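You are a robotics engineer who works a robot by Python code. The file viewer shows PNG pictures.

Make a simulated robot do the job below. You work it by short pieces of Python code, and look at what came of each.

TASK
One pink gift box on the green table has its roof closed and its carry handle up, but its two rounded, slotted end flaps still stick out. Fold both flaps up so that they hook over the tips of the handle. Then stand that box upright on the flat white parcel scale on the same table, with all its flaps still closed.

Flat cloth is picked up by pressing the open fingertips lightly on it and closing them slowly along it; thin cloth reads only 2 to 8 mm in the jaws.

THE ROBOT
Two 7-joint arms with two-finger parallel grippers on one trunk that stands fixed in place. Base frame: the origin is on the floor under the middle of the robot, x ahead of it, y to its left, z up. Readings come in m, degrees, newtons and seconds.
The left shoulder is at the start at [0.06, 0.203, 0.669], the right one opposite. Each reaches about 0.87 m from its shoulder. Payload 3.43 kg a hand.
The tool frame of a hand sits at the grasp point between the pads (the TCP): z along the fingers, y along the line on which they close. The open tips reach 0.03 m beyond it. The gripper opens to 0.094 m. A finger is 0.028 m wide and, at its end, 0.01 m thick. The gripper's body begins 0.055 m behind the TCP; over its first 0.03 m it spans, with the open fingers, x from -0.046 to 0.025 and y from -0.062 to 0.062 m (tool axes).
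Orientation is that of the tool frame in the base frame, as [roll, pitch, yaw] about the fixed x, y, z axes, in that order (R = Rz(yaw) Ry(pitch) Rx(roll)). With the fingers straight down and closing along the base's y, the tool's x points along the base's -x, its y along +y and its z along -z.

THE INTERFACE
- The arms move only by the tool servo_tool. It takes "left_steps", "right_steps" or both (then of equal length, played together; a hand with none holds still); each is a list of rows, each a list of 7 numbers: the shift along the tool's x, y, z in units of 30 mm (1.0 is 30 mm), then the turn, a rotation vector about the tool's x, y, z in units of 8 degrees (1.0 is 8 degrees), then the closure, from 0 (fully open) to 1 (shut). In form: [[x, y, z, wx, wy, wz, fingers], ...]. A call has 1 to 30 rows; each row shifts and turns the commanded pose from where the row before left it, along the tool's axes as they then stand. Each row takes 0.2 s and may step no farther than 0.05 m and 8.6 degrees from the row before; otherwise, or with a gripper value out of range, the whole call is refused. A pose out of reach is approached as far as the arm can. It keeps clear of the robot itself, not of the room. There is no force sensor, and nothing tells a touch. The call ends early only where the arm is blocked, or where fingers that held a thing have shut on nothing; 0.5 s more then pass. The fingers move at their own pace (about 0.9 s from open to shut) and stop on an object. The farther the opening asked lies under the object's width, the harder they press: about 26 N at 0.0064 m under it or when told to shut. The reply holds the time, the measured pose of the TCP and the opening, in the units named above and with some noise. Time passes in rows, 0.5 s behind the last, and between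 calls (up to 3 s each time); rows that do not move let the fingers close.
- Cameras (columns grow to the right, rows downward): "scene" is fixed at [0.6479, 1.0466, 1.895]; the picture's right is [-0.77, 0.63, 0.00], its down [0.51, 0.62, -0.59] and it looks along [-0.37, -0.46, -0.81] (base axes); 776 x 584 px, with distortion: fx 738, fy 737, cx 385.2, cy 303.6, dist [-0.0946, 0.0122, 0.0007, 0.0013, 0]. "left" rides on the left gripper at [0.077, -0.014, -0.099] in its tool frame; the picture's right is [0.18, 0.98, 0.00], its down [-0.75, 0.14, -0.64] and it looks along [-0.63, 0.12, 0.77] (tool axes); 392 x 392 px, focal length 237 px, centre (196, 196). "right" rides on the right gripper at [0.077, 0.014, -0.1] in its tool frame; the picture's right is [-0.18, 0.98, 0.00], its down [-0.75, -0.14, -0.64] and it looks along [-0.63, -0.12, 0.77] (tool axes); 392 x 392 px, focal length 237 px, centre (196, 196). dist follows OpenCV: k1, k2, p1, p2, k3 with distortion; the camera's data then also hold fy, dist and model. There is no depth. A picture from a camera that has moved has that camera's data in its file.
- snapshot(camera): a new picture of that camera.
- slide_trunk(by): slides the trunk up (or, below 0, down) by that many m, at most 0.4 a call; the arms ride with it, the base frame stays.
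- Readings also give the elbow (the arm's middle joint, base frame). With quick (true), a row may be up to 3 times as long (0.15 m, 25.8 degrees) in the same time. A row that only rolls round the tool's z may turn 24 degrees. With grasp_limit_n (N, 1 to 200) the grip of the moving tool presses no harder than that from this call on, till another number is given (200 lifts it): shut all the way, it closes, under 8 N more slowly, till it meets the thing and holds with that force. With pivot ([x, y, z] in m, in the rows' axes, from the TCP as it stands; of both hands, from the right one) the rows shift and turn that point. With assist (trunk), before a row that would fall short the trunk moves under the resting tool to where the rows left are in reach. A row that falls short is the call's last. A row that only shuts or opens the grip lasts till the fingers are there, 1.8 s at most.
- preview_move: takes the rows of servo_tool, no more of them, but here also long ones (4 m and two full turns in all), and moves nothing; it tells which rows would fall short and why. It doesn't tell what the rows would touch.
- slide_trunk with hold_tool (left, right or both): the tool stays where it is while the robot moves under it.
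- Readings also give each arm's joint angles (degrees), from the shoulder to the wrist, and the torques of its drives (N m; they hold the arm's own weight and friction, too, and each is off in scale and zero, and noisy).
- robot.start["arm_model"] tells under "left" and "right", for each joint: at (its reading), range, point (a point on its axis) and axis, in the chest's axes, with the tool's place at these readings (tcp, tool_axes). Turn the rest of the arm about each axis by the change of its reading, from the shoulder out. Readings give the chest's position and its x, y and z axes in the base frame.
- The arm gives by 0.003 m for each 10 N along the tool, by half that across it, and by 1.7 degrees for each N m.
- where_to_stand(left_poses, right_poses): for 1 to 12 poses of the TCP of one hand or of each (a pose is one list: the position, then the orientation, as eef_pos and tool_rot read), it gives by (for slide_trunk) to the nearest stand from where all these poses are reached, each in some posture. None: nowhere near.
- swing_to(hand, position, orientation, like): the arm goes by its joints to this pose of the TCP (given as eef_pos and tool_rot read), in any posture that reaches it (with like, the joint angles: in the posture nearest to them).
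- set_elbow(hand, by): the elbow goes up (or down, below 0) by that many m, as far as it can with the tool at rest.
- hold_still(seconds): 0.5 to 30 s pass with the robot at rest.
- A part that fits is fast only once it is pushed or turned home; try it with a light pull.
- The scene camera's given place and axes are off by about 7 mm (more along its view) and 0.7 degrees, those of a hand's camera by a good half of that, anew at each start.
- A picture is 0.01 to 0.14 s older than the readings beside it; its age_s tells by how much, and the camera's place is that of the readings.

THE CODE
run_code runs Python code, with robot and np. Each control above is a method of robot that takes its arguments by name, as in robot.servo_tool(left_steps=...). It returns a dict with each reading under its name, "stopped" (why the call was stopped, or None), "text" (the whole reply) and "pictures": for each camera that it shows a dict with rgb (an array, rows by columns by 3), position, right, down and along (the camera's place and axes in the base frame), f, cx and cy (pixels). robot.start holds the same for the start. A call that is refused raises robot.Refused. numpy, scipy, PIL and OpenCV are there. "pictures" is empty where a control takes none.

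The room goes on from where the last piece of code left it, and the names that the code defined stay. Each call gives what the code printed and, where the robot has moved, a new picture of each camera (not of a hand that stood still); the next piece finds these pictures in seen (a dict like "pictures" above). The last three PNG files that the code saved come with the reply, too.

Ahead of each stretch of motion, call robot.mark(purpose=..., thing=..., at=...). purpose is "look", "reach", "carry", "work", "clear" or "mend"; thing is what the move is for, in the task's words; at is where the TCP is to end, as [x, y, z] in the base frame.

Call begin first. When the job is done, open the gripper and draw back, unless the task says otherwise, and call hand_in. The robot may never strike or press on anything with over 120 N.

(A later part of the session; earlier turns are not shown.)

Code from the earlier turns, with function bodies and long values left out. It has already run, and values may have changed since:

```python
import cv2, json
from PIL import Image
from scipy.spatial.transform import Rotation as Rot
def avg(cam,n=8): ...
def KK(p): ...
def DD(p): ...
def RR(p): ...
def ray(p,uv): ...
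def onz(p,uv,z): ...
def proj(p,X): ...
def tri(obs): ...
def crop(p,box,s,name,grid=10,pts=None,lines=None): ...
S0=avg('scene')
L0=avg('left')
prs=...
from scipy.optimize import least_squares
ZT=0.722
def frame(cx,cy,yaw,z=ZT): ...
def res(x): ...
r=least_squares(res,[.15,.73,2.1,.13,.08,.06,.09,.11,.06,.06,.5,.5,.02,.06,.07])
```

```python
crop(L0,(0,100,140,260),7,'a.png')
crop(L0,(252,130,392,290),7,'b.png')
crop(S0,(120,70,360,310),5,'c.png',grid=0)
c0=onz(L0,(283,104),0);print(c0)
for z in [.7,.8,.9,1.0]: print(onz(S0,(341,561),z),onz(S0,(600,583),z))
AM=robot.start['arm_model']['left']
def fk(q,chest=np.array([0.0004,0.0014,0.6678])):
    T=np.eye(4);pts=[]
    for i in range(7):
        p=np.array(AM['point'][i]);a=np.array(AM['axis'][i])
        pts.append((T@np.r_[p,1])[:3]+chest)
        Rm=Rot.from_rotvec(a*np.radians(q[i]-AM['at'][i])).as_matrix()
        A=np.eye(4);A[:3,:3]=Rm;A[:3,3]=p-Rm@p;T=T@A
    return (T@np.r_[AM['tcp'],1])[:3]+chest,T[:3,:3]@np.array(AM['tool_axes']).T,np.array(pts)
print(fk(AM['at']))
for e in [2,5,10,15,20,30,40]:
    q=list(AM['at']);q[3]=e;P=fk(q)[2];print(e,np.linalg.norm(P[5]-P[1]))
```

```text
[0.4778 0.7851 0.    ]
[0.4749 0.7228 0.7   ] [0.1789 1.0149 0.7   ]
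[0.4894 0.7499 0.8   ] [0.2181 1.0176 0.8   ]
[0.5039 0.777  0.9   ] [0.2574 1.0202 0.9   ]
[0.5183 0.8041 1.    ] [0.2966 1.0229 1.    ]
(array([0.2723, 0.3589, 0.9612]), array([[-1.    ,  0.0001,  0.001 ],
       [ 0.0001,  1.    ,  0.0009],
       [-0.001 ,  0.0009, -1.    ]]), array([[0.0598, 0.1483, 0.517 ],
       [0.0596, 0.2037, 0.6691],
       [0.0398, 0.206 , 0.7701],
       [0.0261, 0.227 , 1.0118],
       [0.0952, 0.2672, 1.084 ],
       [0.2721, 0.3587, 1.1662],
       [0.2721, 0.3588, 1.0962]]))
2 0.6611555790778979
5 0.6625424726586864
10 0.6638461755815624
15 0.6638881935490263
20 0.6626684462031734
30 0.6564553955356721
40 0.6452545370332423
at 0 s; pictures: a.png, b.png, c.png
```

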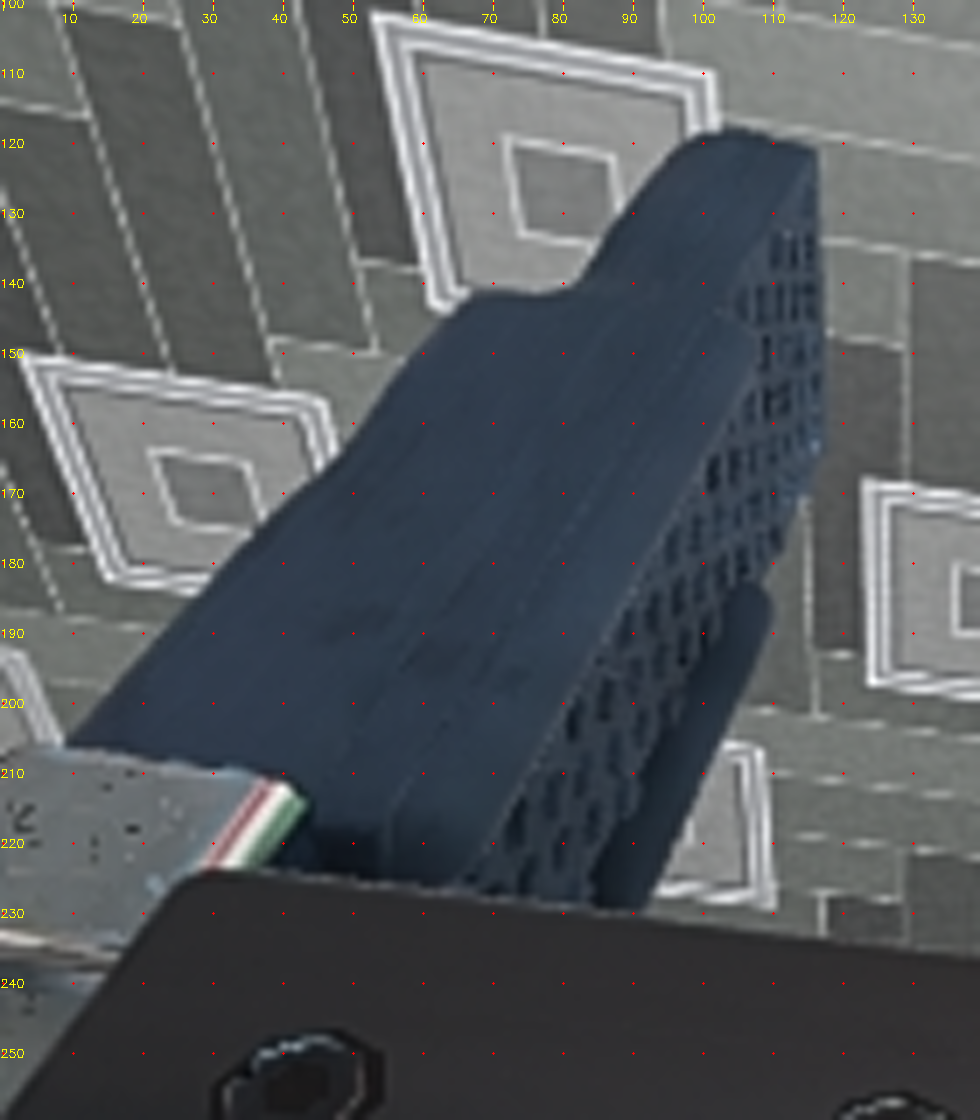

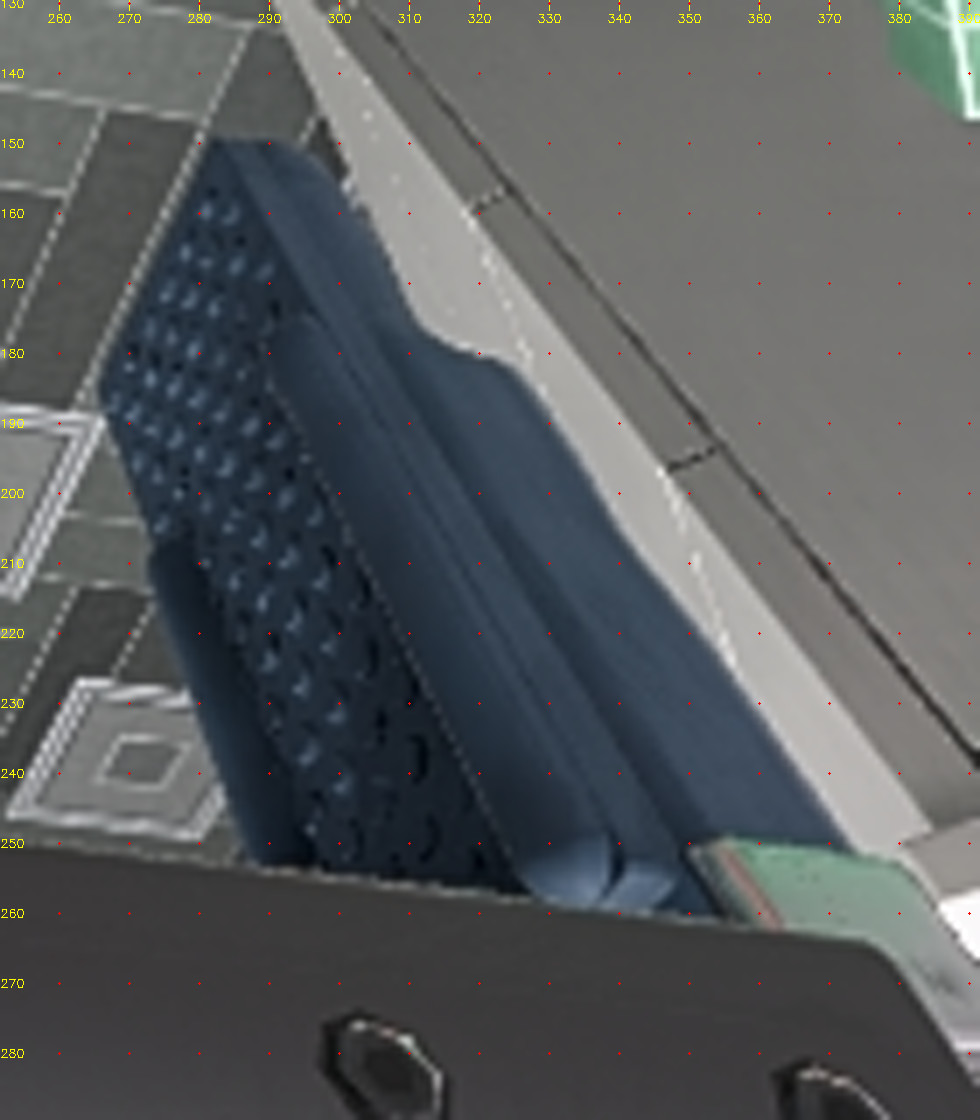

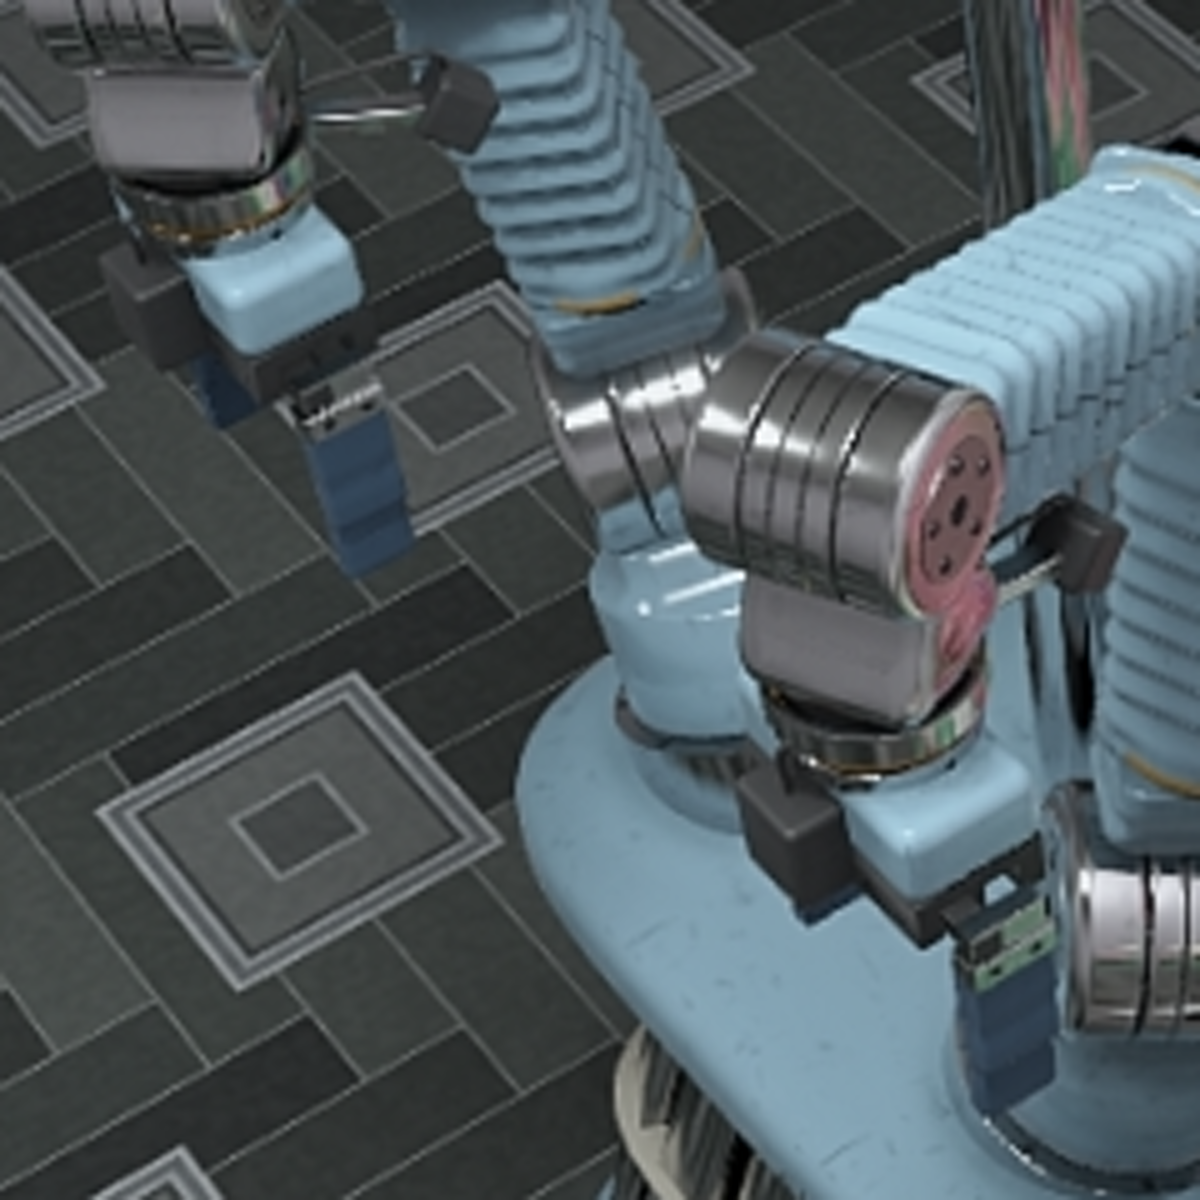

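```python
BX=dict(o=np.array([.1459,.7418,ZT]),M=frame(0,0,2.1019)[1])
def W(p): return BX['o']+np.array(p,float)@BX['M'].T
def Bc(p): return (np.array(p,float)-BX['o'])@BX['M']
def ori(e,xh=(-1,0,0)):
    z=-np.array(e,float);z/=np.linalg.norm(z);x=np.array(xh,float);x-=z*(x@z);x/=np.linalg.norm(x)
    return np.c_[x,np.cross(z,x),z]
def pose(pb,Rb,pt=(0,0,.03)):
    Rw=BX['M']@Rb; return W(pb)-Rw@np.array(pt,float),Rw
def eul(R): return Rot.from_matrix(R).as_euler('xyz',degrees=True)
def cur(r): return np.array(r['left_eef_pos']),Rot.from_euler('xyz',r['left_tool_rot'],degrees=True).as_matrix()
def rows_from(p,R,seq):
    out=[]
    for p2,R2,g in seq:
        out.append([*(R.T@(p2-p)/.03),*(Rot.from_matrix(R.T@R2).as_rotvec(degrees=True)/8),g]);p,R=p2,R2
    return [[float(v) for v in r] for r in out]
def line(p,R,p2,R2,g0,g1,n,ease=True):
    rv=Rot.from_matrix(R.T@R2).as_rotvec()
    w=np.ones(n)
    if ease and n>=6: w[[0,-1]]=.35;w[[1,-2]]=.7
    T=np.cumsum(w)/w.sum()
    return [(p+(p2-p)*t,R@Rot.from_rotvec(rv*t).as_matrix(),g0+(g1-g0)*t) for t in T]
lo,hi=np.array(AM['range']).T
def ik(p,R,q0):
    f=lambda q:np.r_[(fk(q)[0]-p)*1000,Rot.from_matrix(fk(q)[1].T@R).as_rotvec(degrees=True)*3,(q-q0)*.01]
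    r=least_squares(f,np.clip(q0,lo+1.1,hi-1.1),bounds=(lo+1,hi-1));return r.x,np.linalg.norm(r.fun[:6])
last=robot.start
p0,Rs=cur(last)
# finger outline in tool frame
for uv,y in [((116,121),-.047),((117.5,163),-.047),((281.5,149.5),.047),((265.5,186),.047)]:
    o,d=ray(L0,uv);o=Rs.T@(o-p0);d=Rs.T@d;print(o+d*(y-o[1])/d[1])
for uv in [(103,118),(96,121),(82,141),(67,142),(45,167),(10,205),(293,150),(312,177),(324,182),(372,250)]:
    o,d=ray(L0,uv);o=Rs.T@(o-p0);d=Rs.T@d;print(uv,o+d*(.014-o[0])/d[0])
RA=ori((-.57,0,.82));RB=ori((-.3,.75,.57));RC=ori((-.34,0,.94))
q=np.array(AM['at'])
for nm,pb,Rb in [('look',(-.17,0,.13),RA),('A0',(-.125,0,.09),RA),('A1',(-.07,0,.115),RA),('B0',(.125,0,.09),RB),('B1',(.075,0,.11),RB),('C',(0,0,.105),RC),('Cup',(0,0,.16),RC),('scale',(-.085,.235,.12),RC)]:
    p,R=pose(pb,Rb);q,e=ik(p,R,q);P=fk(q)[2]
    print(nm,p,q.round(),round(e,2),'elbow',P[3],'wrist',P[5],np.linalg.norm(P[5]-P[1]))
p1,R1=pose((-.17,0,.13),RA)
print(np.linalg.norm(Rot.from_matrix(Rs.T@R1).as_rotvec(degrees=True)))
seq=line(p0,Rs,p1,R1,0,0,18)
print(robot.preview_move(left_steps=rows_from(p0,Rs,seq))['text'])
```

```text
[ 0.0181 -0.047   0.0253]
[-0.0095 -0.047   0.0257]
[0.0202 0.047  0.0211]
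[-0.0055  0.047   0.0197]
(103, 118) [ 0.014  -0.057   0.0349]
(96, 121) [ 0.014  -0.0592  0.0295]
(82, 141) [ 0.014  -0.0583  0.0055]
(67, 142) [ 0.014  -0.064   0.0023]
(45, 167) [ 0.014  -0.0639 -0.0193]
(10, 205) [ 0.014  -0.0642 -0.0422]
(293, 150) [0.014  0.0622 0.0367]
(312, 177) [0.014  0.0635 0.0069]
(324, 182) [0.014  0.0692 0.0037]
(372, 250) [ 0.014   0.0697 -0.0416]
look [0.2407 0.5805 0.8766] [127. -35.  50.  88.  -4.  71.  52.] 0.0 elbow [0.1909 0.1854 0.9877] wrist [0.3    0.4795 1.0449] 0.5245214018307411
A0 [0.2179 0.6193 0.8366] [128. -29.  53.  93. -10.  63.  55.] 0.0 elbow [0.1735 0.2169 0.9946] wrist [0.2772 0.5183 1.0049] 0.5090452907273014
A1 [0.19   0.6667 0.8616] [128. -19.  55.  82. -19.  68.  56.] 0.0 elbow [0.1377 0.2686 0.9989] wrist [0.2494 0.5657 1.0299] 0.5452363157414835
B0 [0.0676 0.8302 0.8293] [128.   7.  28.  73.  52.  52.   5.] 0.01 elbow [0.0257 0.385  0.9608] wrist [-0.035   0.6978  0.9475] 0.5750001105921312
B1 [0.0929 0.7871 0.8493] [128.  -2.  25.  82.  58.  53.   3.] 0.0 elbow [0.0599 0.3439 0.9845] wrist [-0.0096  0.6547  0.9675] 0.5452138977969899
C [0.1511 0.733  0.8552] [ 91.   7.  29.  56. -28.  87.  52.] 0.01 elbow [0.0751 0.3869 0.9612] wrist [0.1865 0.6728 1.048 ] 0.6162091531613739
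Cup [0.1511 0.733  0.9102] [ 83.  13.  29.  35. -36. 102.  48.] 0.01 elbow [0.0904 0.4169 0.9387] wrist [0.1865 0.6728 1.103 ] 0.6514740675761264
scale [-0.0085  0.5407  0.8702] [ 76. -33. -10. 100. -18.  77.  34.] 0.0 elbow [0.0161 0.1664 1.0094] wrist [0.0269 0.4805 1.063 ] 0.48254349612904596
123.4269953032859
every row is in reach
at 0 s; pictures: scene
```

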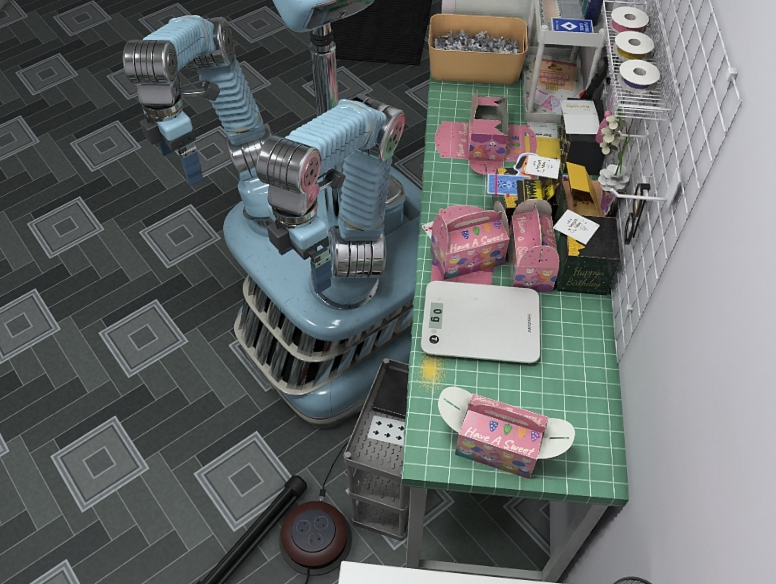

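```python
CMD=[p0,Rs,0.0]
def go(seq,**kw):
    global last,CMD
    last=robot.servo_tool(left_steps=rows_from(CMD[0],CMD[1],seq),**kw)
    p,R=cur(last);CMD=list(seq[-1])
    print('stopped',last['stopped'],'err',(p-CMD[0])*1000,Rot.from_matrix(CMD[1].T@R).as_rotvec(degrees=True),'tip(box)',Bc(p+R@[0,0,.03]),'w',last['left_gripper_width'])
    print(last['left_joint angles'],last['left_joint torques'],last['left_elbow'],last['chest position'])
    if last['stopped']: print(last['text'])
    return last
robot.mark(purpose='reach',thing='near end flap of the pink gift box',at=p1.tolist())
go(line(p0,Rs,p1,R1,0,.3,18))
L1=avg('left');S1=avg('scene');r1=last
crop(L1,(70,40,330,280),5,'a.png',grid=10)
```

```text
stopped None err [-1.4751 -1.2533  3.0667] [0.2171 0.0041 0.0246] tip(box) [-0.1703  0.0018  0.1331] w 0.065
[111.1, -26.0, 49.4, 87.8, -20.9, 74.8, 64.5] [-2.37, -3.1, -1.16, -6.49, -0.52, -0.31, 0.03] [0.1326, 0.2084, 1.0053] [0.0006, 0.0016, 0.6679]
at 5 s; pictures: scene, left, a.png
```

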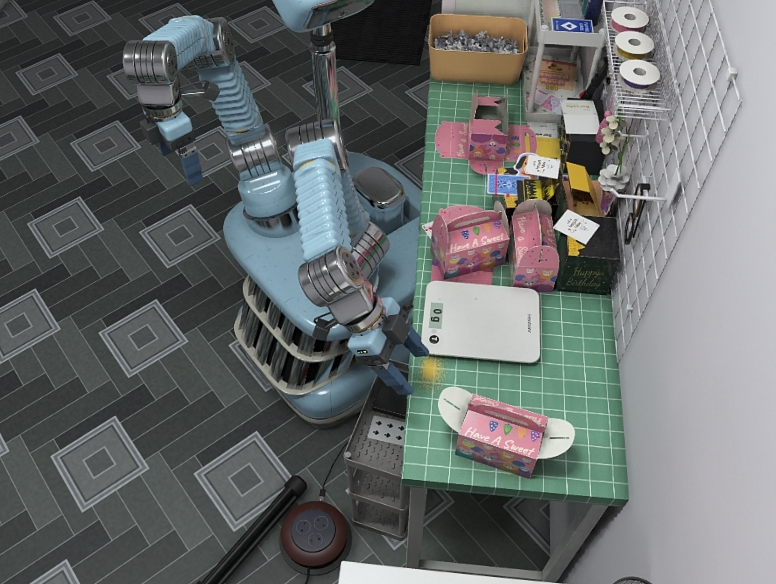

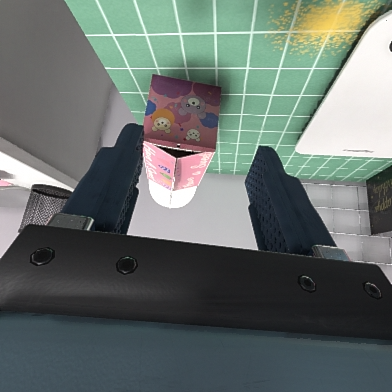

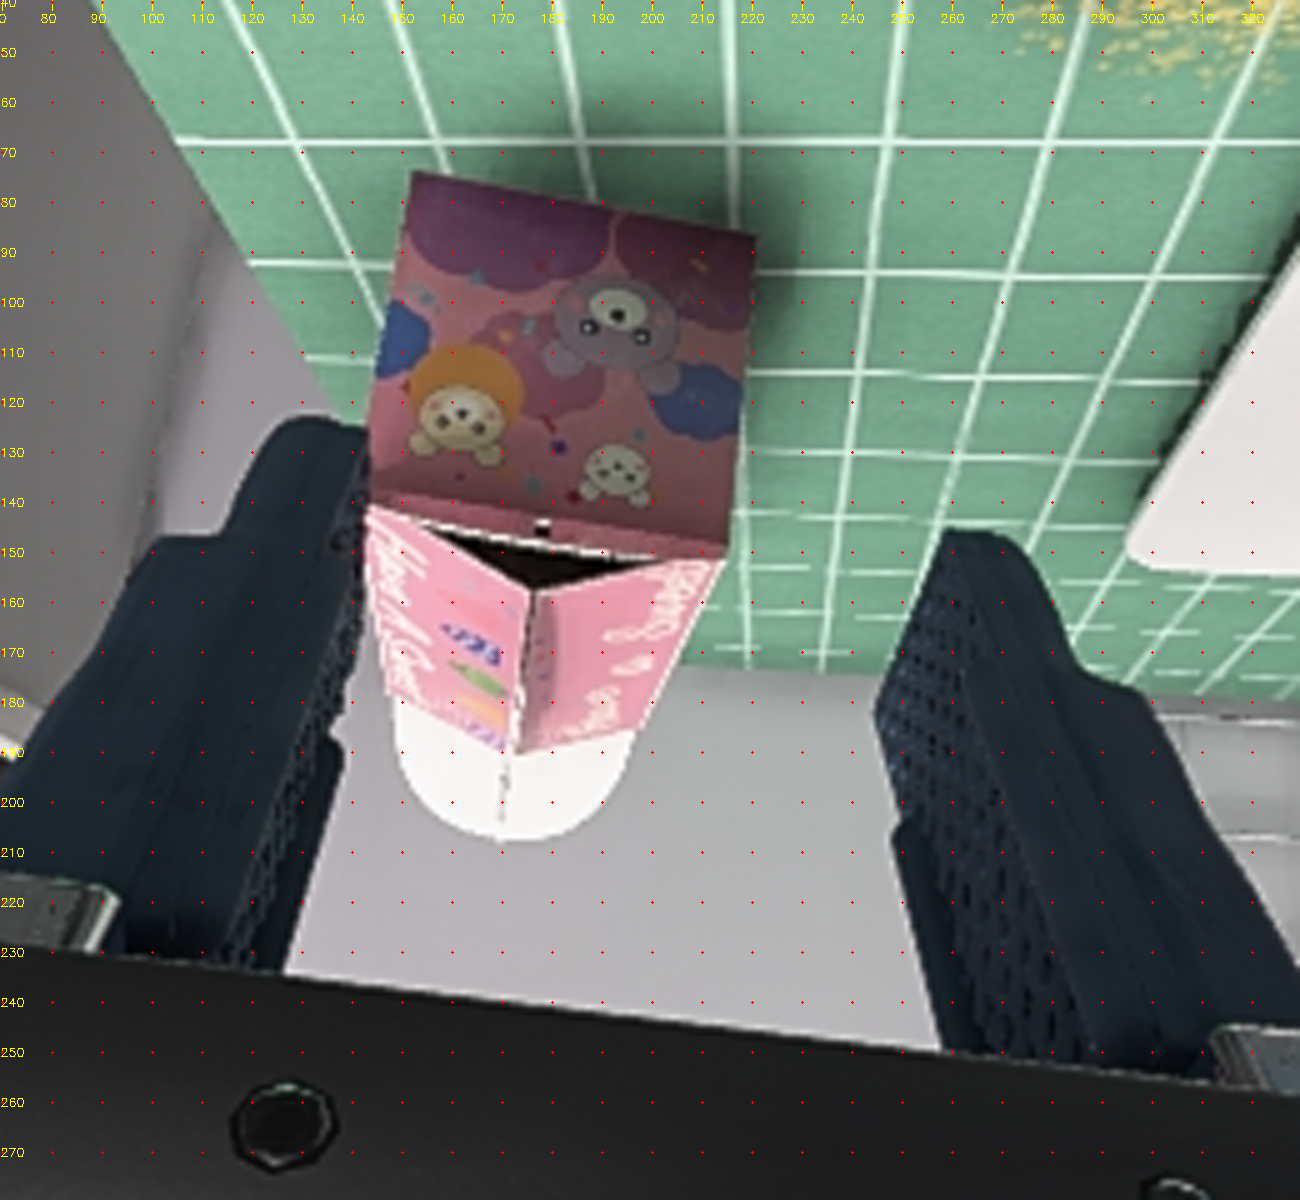

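```python
crop(S1,(370,320,490,480),8,'a.png')
crop(L1,(130,120,230,220),12,'b.png')
print(cur(r1))
p,R=cur(r1)
print(R.T@(L1['position']-p),[R.T@L1[k] for k in ['right','down','along']])
print(Rs.T@(L0['position']-p0),[Rs.T@L0[k] for k in ['right','down','along']])
print(proj(S1,[p+R@[x,y,.03] for x in(-.014,.014) for y in(-.0425,-.0325,.0325,.0425)]))
print(fk(r1['left_joint angles'])[0])
for i in range(4): print(robot.snapshot(camera='left')['pictures']['left']['position'])
```

```text
(array([0.2392, 0.5792, 0.8797]), array([[ 0.4155, -0.8635, -0.2858],
       [-0.7083, -0.5043,  0.494 ],
       [-0.5707, -0.0029, -0.8211]]))
[ 0.0764 -0.0152 -0.0997] [array([ 0.1825,  0.9832, -0.0018]), array([-0.7536,  0.1387, -0.6426]), array([-0.6314,  0.1185,  0.7663])]
[ 0.0769 -0.0133 -0.1002] [array([0.1835, 0.983 , 0.0014]), array([-0.7534,  0.1416, -0.6422]), array([-0.6315,  0.1167,  0.7666])]
[[405.196  397.5802]
 [407.2854 392.4218]
 [420.4061 359.9996]
 [422.356  355.1772]
 [391.509  398.0619]
 [393.6293 392.9783]
 [406.956  361.0079]
 [408.9381 356.25  ]]
[0.2375 0.5801 0.8827]
[0.3126 0.4835 0.918 ]
[0.3126 0.4835 0.918 ]
[0.3126 0.4835 0.918 ]
[0.3126 0.4835 0.918 ]
at 5 s; pictures: a.png, b.png
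```

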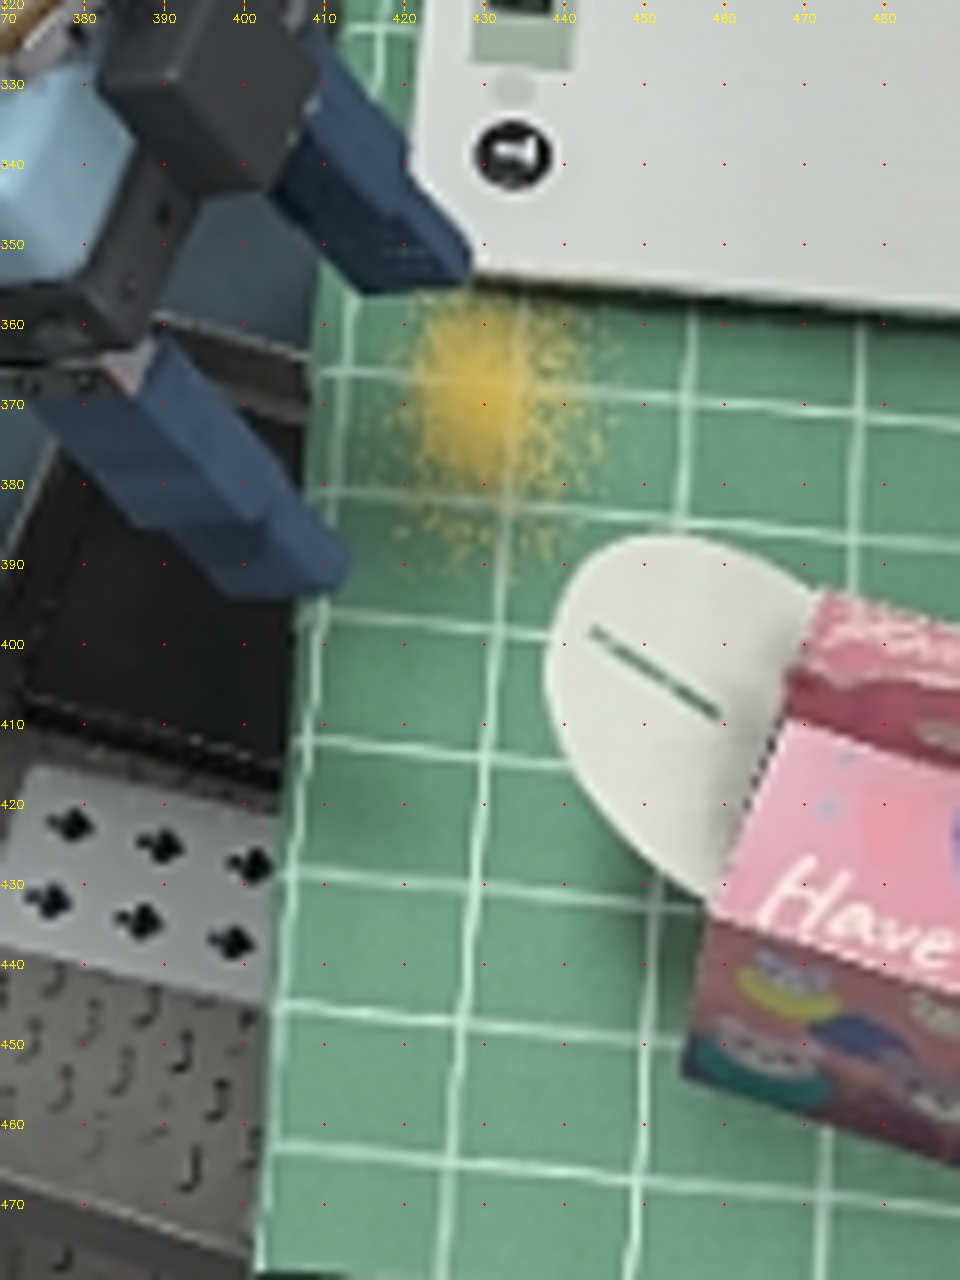

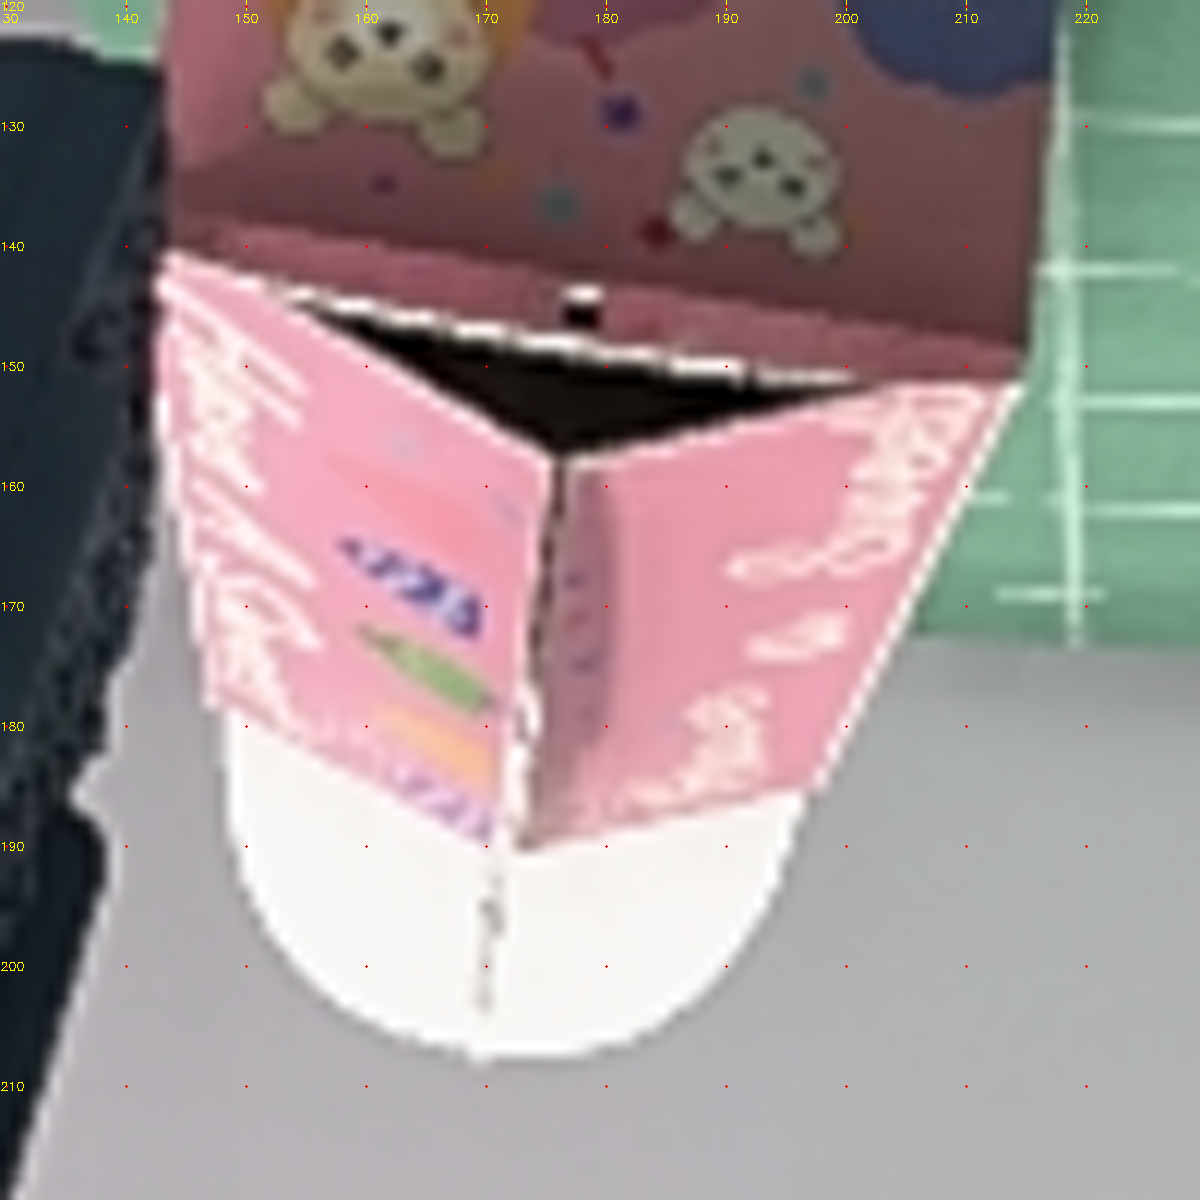

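```python
def corr(p,d):
    q=dict(p);Rc=RR(p);q['position']=p['position']+Rc.T@d[:3]
    q['right'],q['down'],q['along']=Rot.from_rotvec(d[3:]).as_matrix()@Rc;return q
CT=dict(position=np.array([.0767,-.0142,-.0995]),right=np.array([.183,.983,0]),down=np.array([-.7535,.140,-.6424]),along=np.array([-.6315,.1176,.7665]),f=L0['f'],cx=L0['cx'],cy=L0['cy'])
print(L0['f'],L0['cx'])
g0=prs[:7]
g1=[((128.5,67.8),(449.2,467.2)),((157,67.8),(450.3,449.4)),((185.7,67.8),(451.4,432.4)),((279,68),(454.5,385)),((312.5,68),(455.4,369.8)),((272,94.5),(476,386.9)),((300,95),(476.9,371.2)),((266,115),(498,388.8)),((290.5,115.7),(498,373)),((261,131.5),(520,391)),((239.5,131),(520,407)),((218.3,142),(None)),((218.6,153),(None))]
g1=[g for g in g1 if g[1]]
pA,RA1=cur(r1)
def unpack(x): return x[:6],x[6:12],x[12],x[13:16],x[16:]
def resid(x,show=False):
    ds,dl,zt,bp,sh=unpack(x);S=corr(S0,ds);A=corr(L0,dl);B=corr(L1,dl);T=corr(CT,dl)
    L,Wd,H,Hr,Ht,ur,ut,a,b,s0,s1,s2,dg=sh
    out={}
    out['prior']=np.r_[ds[:2]/.005,ds[2]/.01,ds[3:]/.008,dl[:3]/.003,dl[3:]/.005]
    out['g0']=np.concatenate([proj(A,onz(S,s,zt))[0]-l for l,s in g0])/1.2
    out['g1']=np.concatenate([proj(B,onz(S,s,zt))[0]-l for l,s in g1])/.8
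    out['far']=np.concatenate([proj(A,tri([(A,l),(S,s)])[0])[0]-l for l,s in prs[7:10]])
    h=.047+dg;h2=.0325+dg
    out['fing']=(proj(T,[(.014,-h,.03),(-.014,-h,.03),(.014,h,.03),(-.014,h,.03),(.014,h2,.03),(-.014,h2,.03),(.014,-h2,.03)])-[(116,121),(117.5,163),(281.5,149.5),(265.5,186),(258.3,145),(244.3,182),(143,125)]).ravel()
    out['fs']=(proj(S,[pA+RA1@v for v in[(.014,h2,.03),(-.014,h2,.03),(-.014,-h2,.03)]])-[(414.5,356.5),(428,355.3),(413.7,388.7)]).ravel()/.8
    o,M=frame(*bp,zt)
    P=[(-L/2,-Wd/2,0),(L/2,-Wd/2,0),(-L/2,-Wd/2,H),(L/2,-Wd/2,H),(-L/2,Wd/2,H),(L/2,Wd/2,H),(-ur,0,Hr),(ur,0,Hr),(-ut,0,Ht),(ut,0,Ht)]
    uv=[(454.7,454),(529.5,478),(458.3,433.7),(536,459),(472.3,393),(548,417),(467.8,409.3),(542,432.5),(468,403),(545.3,427)]
    fl=lambda sg,an,s:(sg*(L/2+s*np.cos(an)),0,H+s*np.sin(an))
    for sg,an,U in [(-1,a,[(459.3,409.2),(443.2,398.2),(439.5,395.5)]),(1,b,[(549.2,437.6),(568.5,437.4),(574,437.4)])]:
        for s,q in zip((s0,s1,s2),U): P.append(fl(sg,an,s));uv.append(q)
    out['bs']=(proj(S,np.array(P)@M.T+o)-uv).ravel()/.5
    P=[(-L/2,-Wd/2,0),(-L/2,Wd/2,0),(-L/2,Wd/2,H),(-ur,0,Hr),fl(-1,a,s2),fl(1,b,s2),fl(1,b,s1),(L/2,-Wd/2,H),(L/2,Wd/2,H)]
    uv=[(152.3,73.5),(220.7,86.5),(215.3,148.7),(176.2,157.8),(177.5,148.4),(169.6,207.6),(170,203.8),(146.6,178),(198,185.2)]
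    out['bl']=(proj(B,np.array(P)@M.T+o)-uv).ravel()/.6
    if show:
        for k,v in out.items(): print(k,v.round(1))
    return np.concatenate(list(out.values()))
x0=np.r_[np.zeros(12),.722,r.x[:3],r.x[3:15],.002] if hasattr(r,'x') else None
sol=least_squares(resid,x0,x_scale=.01);resid(sol.x,True)
DS,DL,zt,bp,sh=unpack(sol.x);print(DS,DL,zt,bp,np.degrees(bp[2]),sh,np.degrees(sh[7:9]))
print(np.sqrt(np.diag(np.linalg.inv(sol.jac.T@sol.jac)))[12:])
```

```text
236.6 196.0
prior [-0.4  0.2  0.3  0.7  1.   0.5 -0.2  0.1  1.9  0.4  0.8 -0.4]
g0 [-0.8 -1.3 -0.5  1.  -0.4 -0.6  0.6 -0.5  0.1  0.5  0.   1.2  0.4  1.5]
g1 [-0.3  0.2  0.2  0.1  1.   0.2 -0.3  0.2 -0.4  0.1 -0.9  0.   1.   0.2
 -0.7  0.   1.4 -0.4 -0.6 -0.5 -1.5 -0.8]
far [-0.   0.  -0.1  0.1 -0.1  0.2]
fing [ 0.  -0.5  0.1  0.5  0.5 -0.7 -0.7 -0.3  0.4 -0.1 -0.3  0.5 -0.2  0.1]
fs [-0.3 -0.4 -0.3 -0.1  0.5  0.1]
bs [-0.2  0.2 -1.6  0.8 -0.2 -0.2  1.  -0.2 -0.4  0.4 -0.1 -0.3  0.3 -0.2
  0.2  0.3  0.2 -0.2  0.   0.3  0.2  0.   0.1  0.6 -0.8  0.5  0.2 -0.3
  0.5 -0.2 -0.4 -0.2]
bl [-0.4 -0.1  0.6  0.2  0.1  0.3  0.2  0.   0.3  0.4 -0.5 -0.3 -0.3 -0.2
  1.6 -0.3 -0.5 -0.2]
[-0.0022  0.001   0.0029  0.0053  0.0081  0.0036] [-0.0007  0.0004  0.0056  0.0019  0.0038 -0.002 ] 0.7190232449250572 [0.1597 0.7392 2.1086] 120.81657150514044 [0.1308 0.0797 0.0799 0.0956 0.1163 0.0622 0.0638 0.5638 0.6245 0.0126
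 0.0471 0.0559 0.0011] [32.3033 35.7803]
[0.0011 0.0009 0.0012 0.0041 0.001  0.0007 0.0007 0.0009 0.0015 0.0007
 0.0007 0.0117 0.0164 0.0007 0.0007 0.0007 0.0003]
at 5 s; pictures: none, as the robot has not moved
```

```python
ZT=zt;BX['o'],BX['M']=frame(*bp,zt);BP=bp.copy()
BL,BW,BH,HR,HT,UR,UT=sh[:7];SL=sh[9:12]
def flap(sg,th,s,v=0): 
    t=np.radians(th);return np.array([sg*(BL/2+s*np.cos(t)),v,BH+s*np.sin(t)])
E=(-.014,0,.03)
CMD=[*cur(last),.3]
print(Bc(CMD[0]+CMD[1]@E))
pa,Ra=pose(flap(-1,15,.047),RA,E)
robot.mark(purpose='reach',thing='near end flap of the pink gift box',at=pa.tolist())
go(line(CMD[0],CMD[1],pa,Ra,.3,.85,7))
L2=avg('left',4);S2=avg('scene',4)
def overlay(p,box,s,name,ta,tb,grid=10):
    Ls=[[(-BL/2,-BW/2,z),(BL/2,-BW/2,z),(BL/2,BW/2,z),(-BL/2,BW/2,z),(-BL/2,-BW/2,z)] for z in(0,BH)]
    P=[flap(sg,t,s_) for sg,t in((-1,ta),(1,tb)) for s_ in SL]+[(-UT,0,HT),(UT,0,HT),(-UR,0,HR),(UR,0,HR)]
    crop(p,box,s,name,grid=grid,pts=proj(p,W(P)),lines=[proj(p,W(l)) for l in Ls])
e=np.linalg.norm(cur(last)[0]-pa)
if e<.0045:
    seq=[(*pose(flap(-1,t,.045),RA,E),.85) for t in (21,28,35,42,49,56)]
    robot.mark(purpose='work',thing='near end flap of the pink gift box',at=seq[-1][0].tolist())
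    go(seq)
L3=avg('left',4);S3=avg('scene',4)
overlay(corr(S3,DS),(410,360,590,490),7,'a.png',56,36)
overlay(corr(L3,DL),(70,40,330,280),5,'b.png',56,36)
```

```text
[-0.1496  0.0134  0.144 ]
stopped None err [ 2.3854  0.286  -0.7829] [ 0.0524  0.004  -0.0685] tip(box) [-0.1233 -0.0022  0.0832] w 0.0138
[110.9, -18.3, 52.6, 92.1, -29.4, 68.3, 72.3] [-2.26, -5.26, -0.61, -6.63, -0.51, -0.39, 0.0] [0.1199, 0.2503, 1.0045] [0.0005, 0.0017, 0.6675]
stopped None err [ 1.9515  1.6081 -1.625 ] [-0.1476  0.1041 -0.0685] tip(box) [-0.1017 -0.0024  0.1075] w 0.0138
[107.3, -14.4, 49.9, 85.7, -32.4, 72.9, 70.2] [-2.26, -7.1, -0.31, -6.28, -0.48, -0.43, 0.06] [0.1024, 0.2719, 1.0033] [0.0005, 0.0017, 0.6676]
at 8 s; pictures: scene, left, a.png, b.png
```

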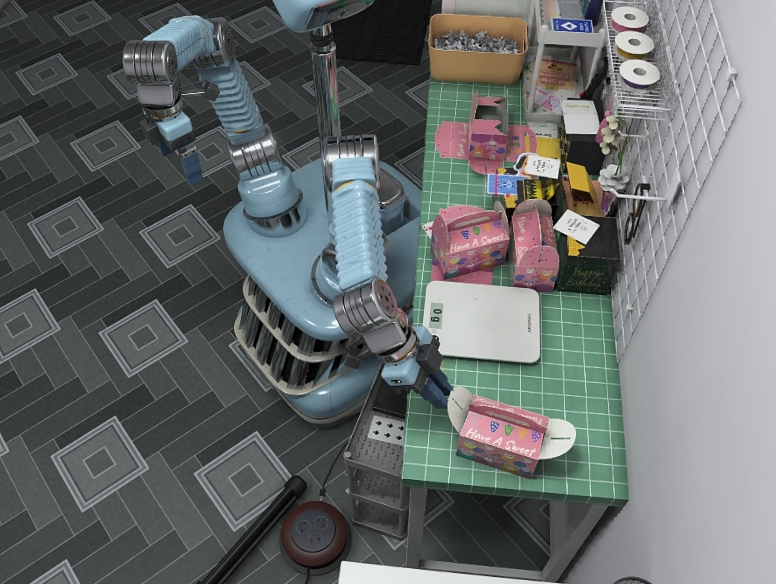

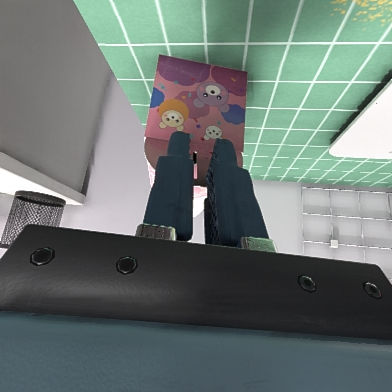

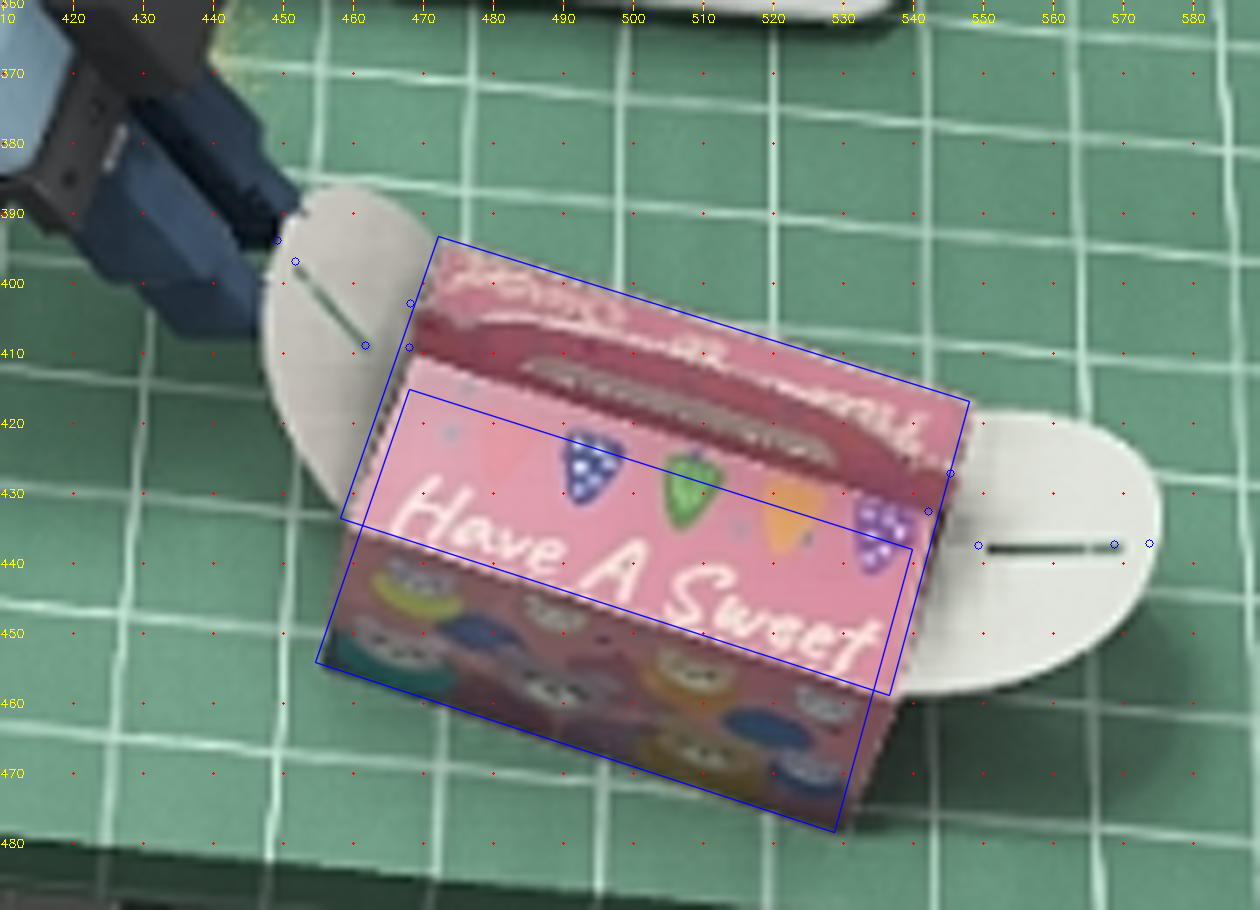

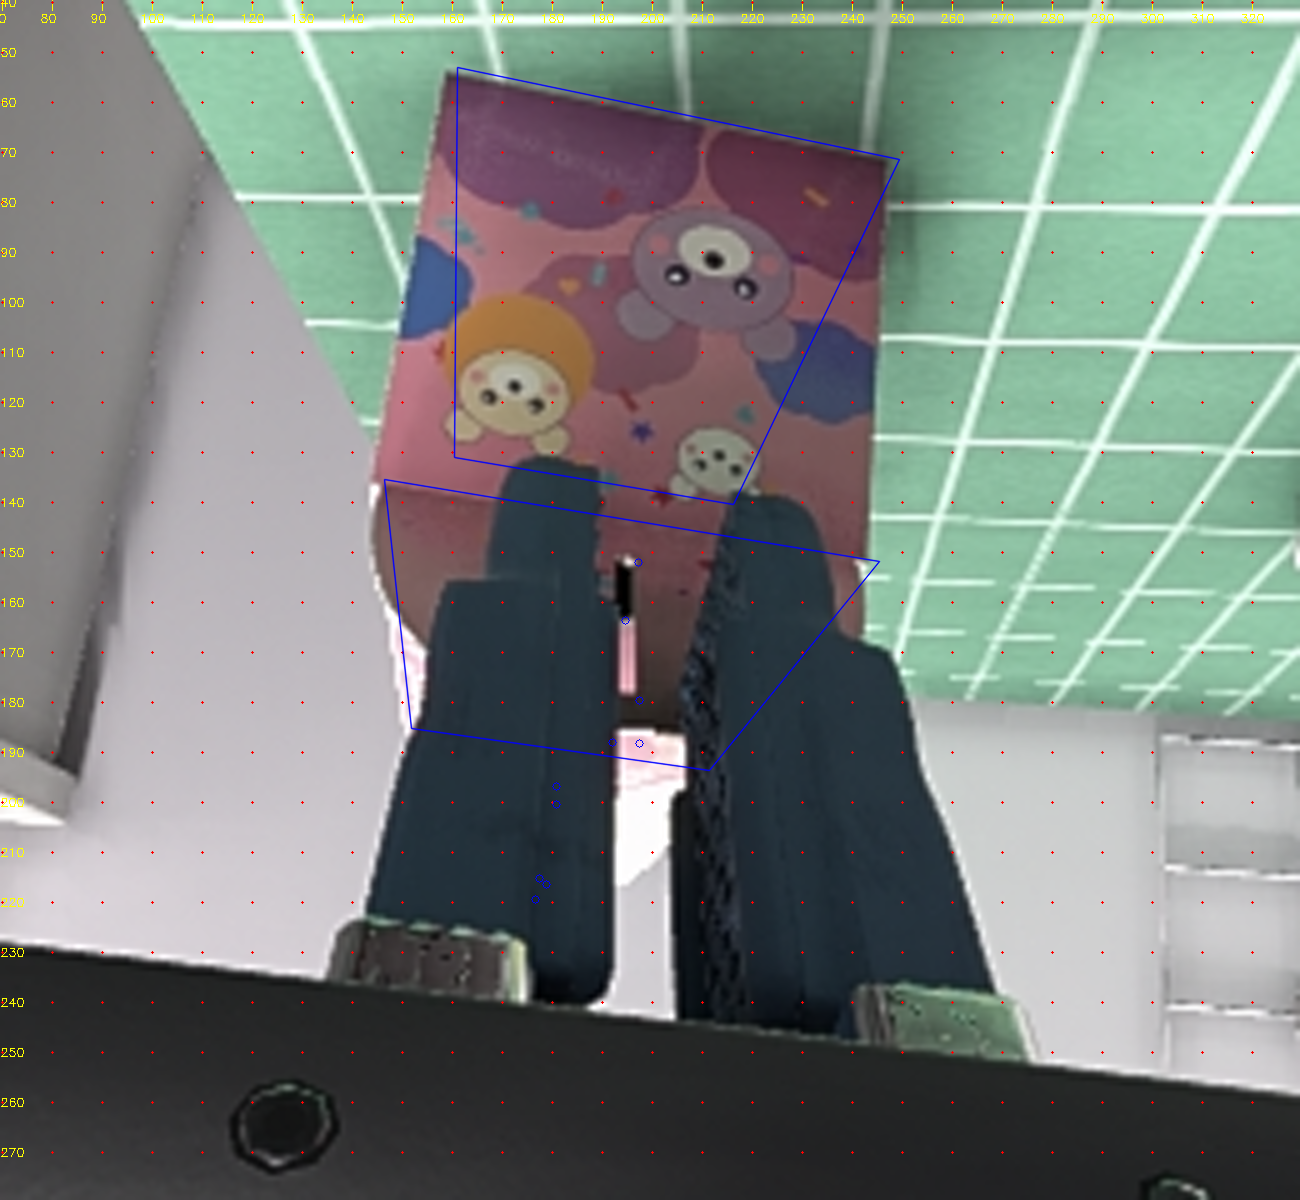

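```python
from scipy.ndimage import map_coordinates, gaussian_filter
def samp(img,uv): return np.stack([map_coordinates(img[...,c],[uv[:,1],uv[:,0]],order=1) for c in range(3)],1)
def blur(p,s): return gaussian_filter(p['rgb'].astype(float),(s,s,0))
o0,M0=frame(*BP,ZT)
uu=np.linspace(-.058,.058,60)
PB=np.array([(u,-BW/2,z) for u in uu for z in np.linspace(.004,BH,20)]+[(u,-BW/2*(1-t),BH+(HR-BH)*t) for u in uu for t in np.linspace(0,1,22)])
SC=corr(S0,DS)
def bpose(x):
    return o0+M0@np.array([x[0],x[1],x[4] if len(x)>4 else (abs(np.sin(x[3]))*BL/2 if len(x)>3 else 0)]), M0@Rot.from_euler('ZY',[x[2],x[3] if len(x)>3 else 0]).as_matrix()
def track(p,x0=(0,0,0),sig=(3,1.5,.7)):
    x=np.array(x0,float)
    for s in sig:
        ref=samp(blur(S0,s),proj(SC,PB@M0.T+o0));I=blur(p,s)
        def f(x):
            o,M=bpose(x);a=samp(I,proj(SC,PB@M.T+o));a=a*np.median(ref/np.maximum(a,1),0);return (a-ref).ravel()
        r_=least_squares(f,x,x_scale=[.001,.001,.02,.02,.001][:len(x)],loss='soft_l1',f_scale=8,diff_step=None,jac=lambda x:np.stack([(f(x+d)-f(x-d))/(2*d.sum()) for d in np.diag([3e-4,3e-4,4e-3,4e-3,3e-4][:len(x)])],1));x=r_.x
    return x,np.std(r_.fun)
for p in (S1,S2,S3): print(track(p),track(p,(0,0,0,0,0)))
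overlay(corr(L2,DL),(70,40,330,280),4,'b.png',32,36)
```

```text
(array([-0.    , -0.    , -0.0001]), np.float64(0.2521892121232661)) (array([ 0.    , -0.0001, -0.0001, -0.    ,  0.0001]), np.float64(0.2521288060932084))
(array([-0., -0., -0.]), np.float64(0.2898213140362802)) (array([ 0.    , -0.    , -0.0001, -0.0001,  0.0001]), np.float64(0.28996132999171287))
(array([ 0.0018, -0.0006,  0.008 ]), np.float64(3.4093263180751143)) (array([ 0.0017, -0.0001,  0.0088,  0.0016, -0.001 ]), np.float64(3.401818269509283))
at 8 s; pictures: b.png
```

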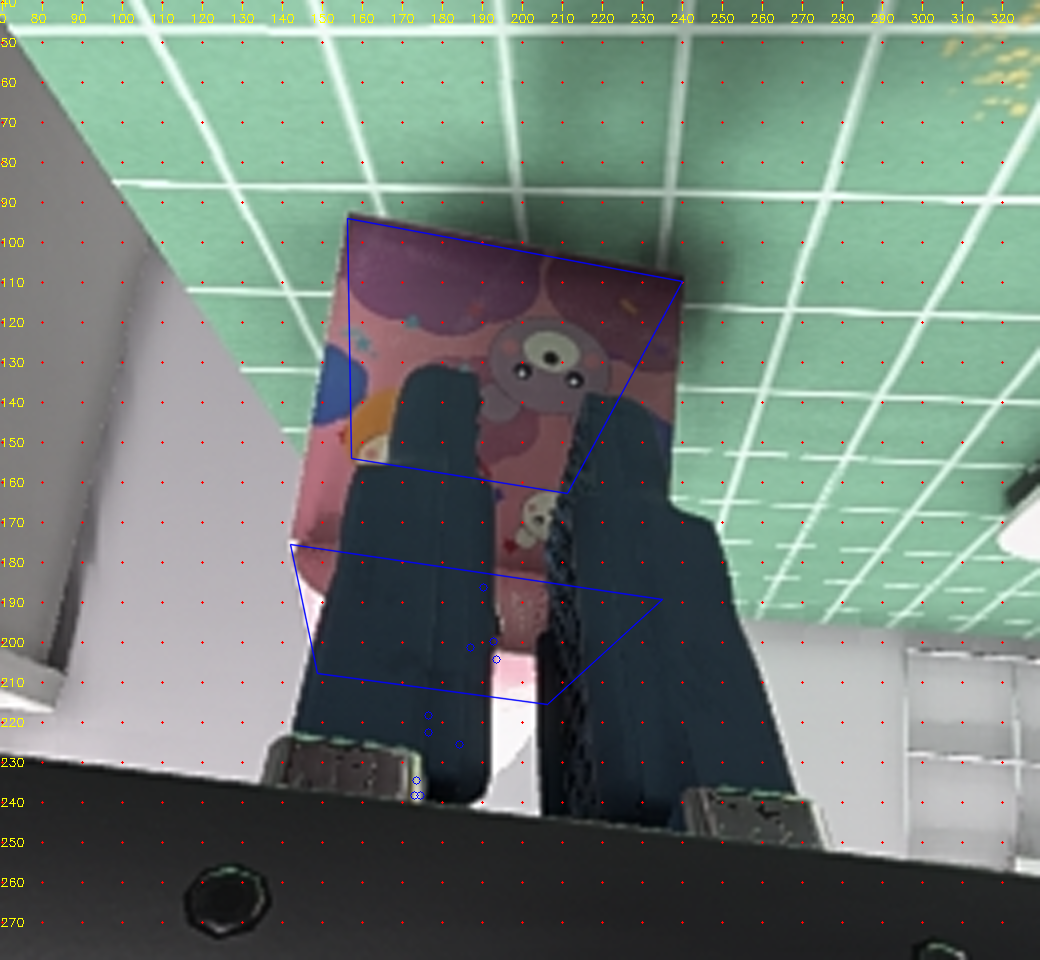

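```python
def setbox(x):
    global XB
    XB=np.array(x);BX['o'],BX['M']=bpose(XB[:3])
def flapang(p,sg,x=None,rng=(20,115)):
    # slot is dark against the flap
    o,M=bpose(XB if x is None else x);I=blur(p,.5);best=[]
    for t in np.arange(*rng,.5):
        g=lambda v:samp(I,proj(SC,np.array([flap(sg,t,s,v) for s in np.linspace(.02,.045,15)])@M.T+o))[:,0]
        best.append((np.mean(np.minimum(g(.007),g(-.007))-g(0)),t))
    return max(best)
setbox(track(S3)[0]);print(flapang(S3,-1),flapang(S3,1),flapang(S0,-1,(0,0,0)))
CMD[0]=CMD[0]+np.array([.0020,.0010,-.0015])
th=flapang(S3,-1)[1]
c=CMD[1].T@(W(flap(-1,th,.055))-CMD[0]);print('rim in tool',c)
def tilt(a): a=np.radians(a);return ori((-np.sin(a),0,np.cos(a)))
seq=[(*pose(flap(-1,th+(68-th)*k,.055),tilt(34.8-24*k),c+np.array([0,0,-.002*k])),.85) for k in (.15,.4,.7,1)]
robot.mark(purpose='work',thing='near end flap of the pink gift box',at=seq[-1][0].tolist())
go(seq)
L4=avg('left',4);S4=avg('scene',4)
print(track(S4,XB),track(S4,(*XB,0,0)));setbox(track(S4,XB)[0]);print(flapang(S4,-1))
overlay(corr(S4,DS),(410,360,590,490),7,'a.png',68,36)
overlay(corr(L4,DL),(70,40,330,280),5,'b.png',68,36)
```

```text
(np.float64(48.99438826201914), np.float64(54.5)) (np.float64(104.252584262851), np.float64(34.0)) (np.float64(68.48987154775115), np.float64(33.0))
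rim in tool [-0.0152  0.0008  0.0199]
stopped None err [-1.0388  0.9669  0.9917] [-0.305   0.3001 -0.026 ] tip(box) [-0.0974 -0.0003  0.1171] w 0.0138
[104.1, 1.3, 50.0, 62.1, -22.3, 95.5, 61.6] [-1.89, -10.17, 1.42, -5.87, -0.17, -0.12, 0.06] [0.0809, 0.3546, 0.9791] [0.0004, 0.0019, 0.6676]
(array([ 0.002 , -0.001 ,  0.0131]), np.float64(4.940609475653453)) (array([ 0.0019,  0.0009,  0.0135,  0.0012, -0.0039]), np.float64(4.902243614694752))
(np.float64(35.53527196575984), np.float64(69.0))
at 10 s; pictures: scene, left, a.png, b.png
```

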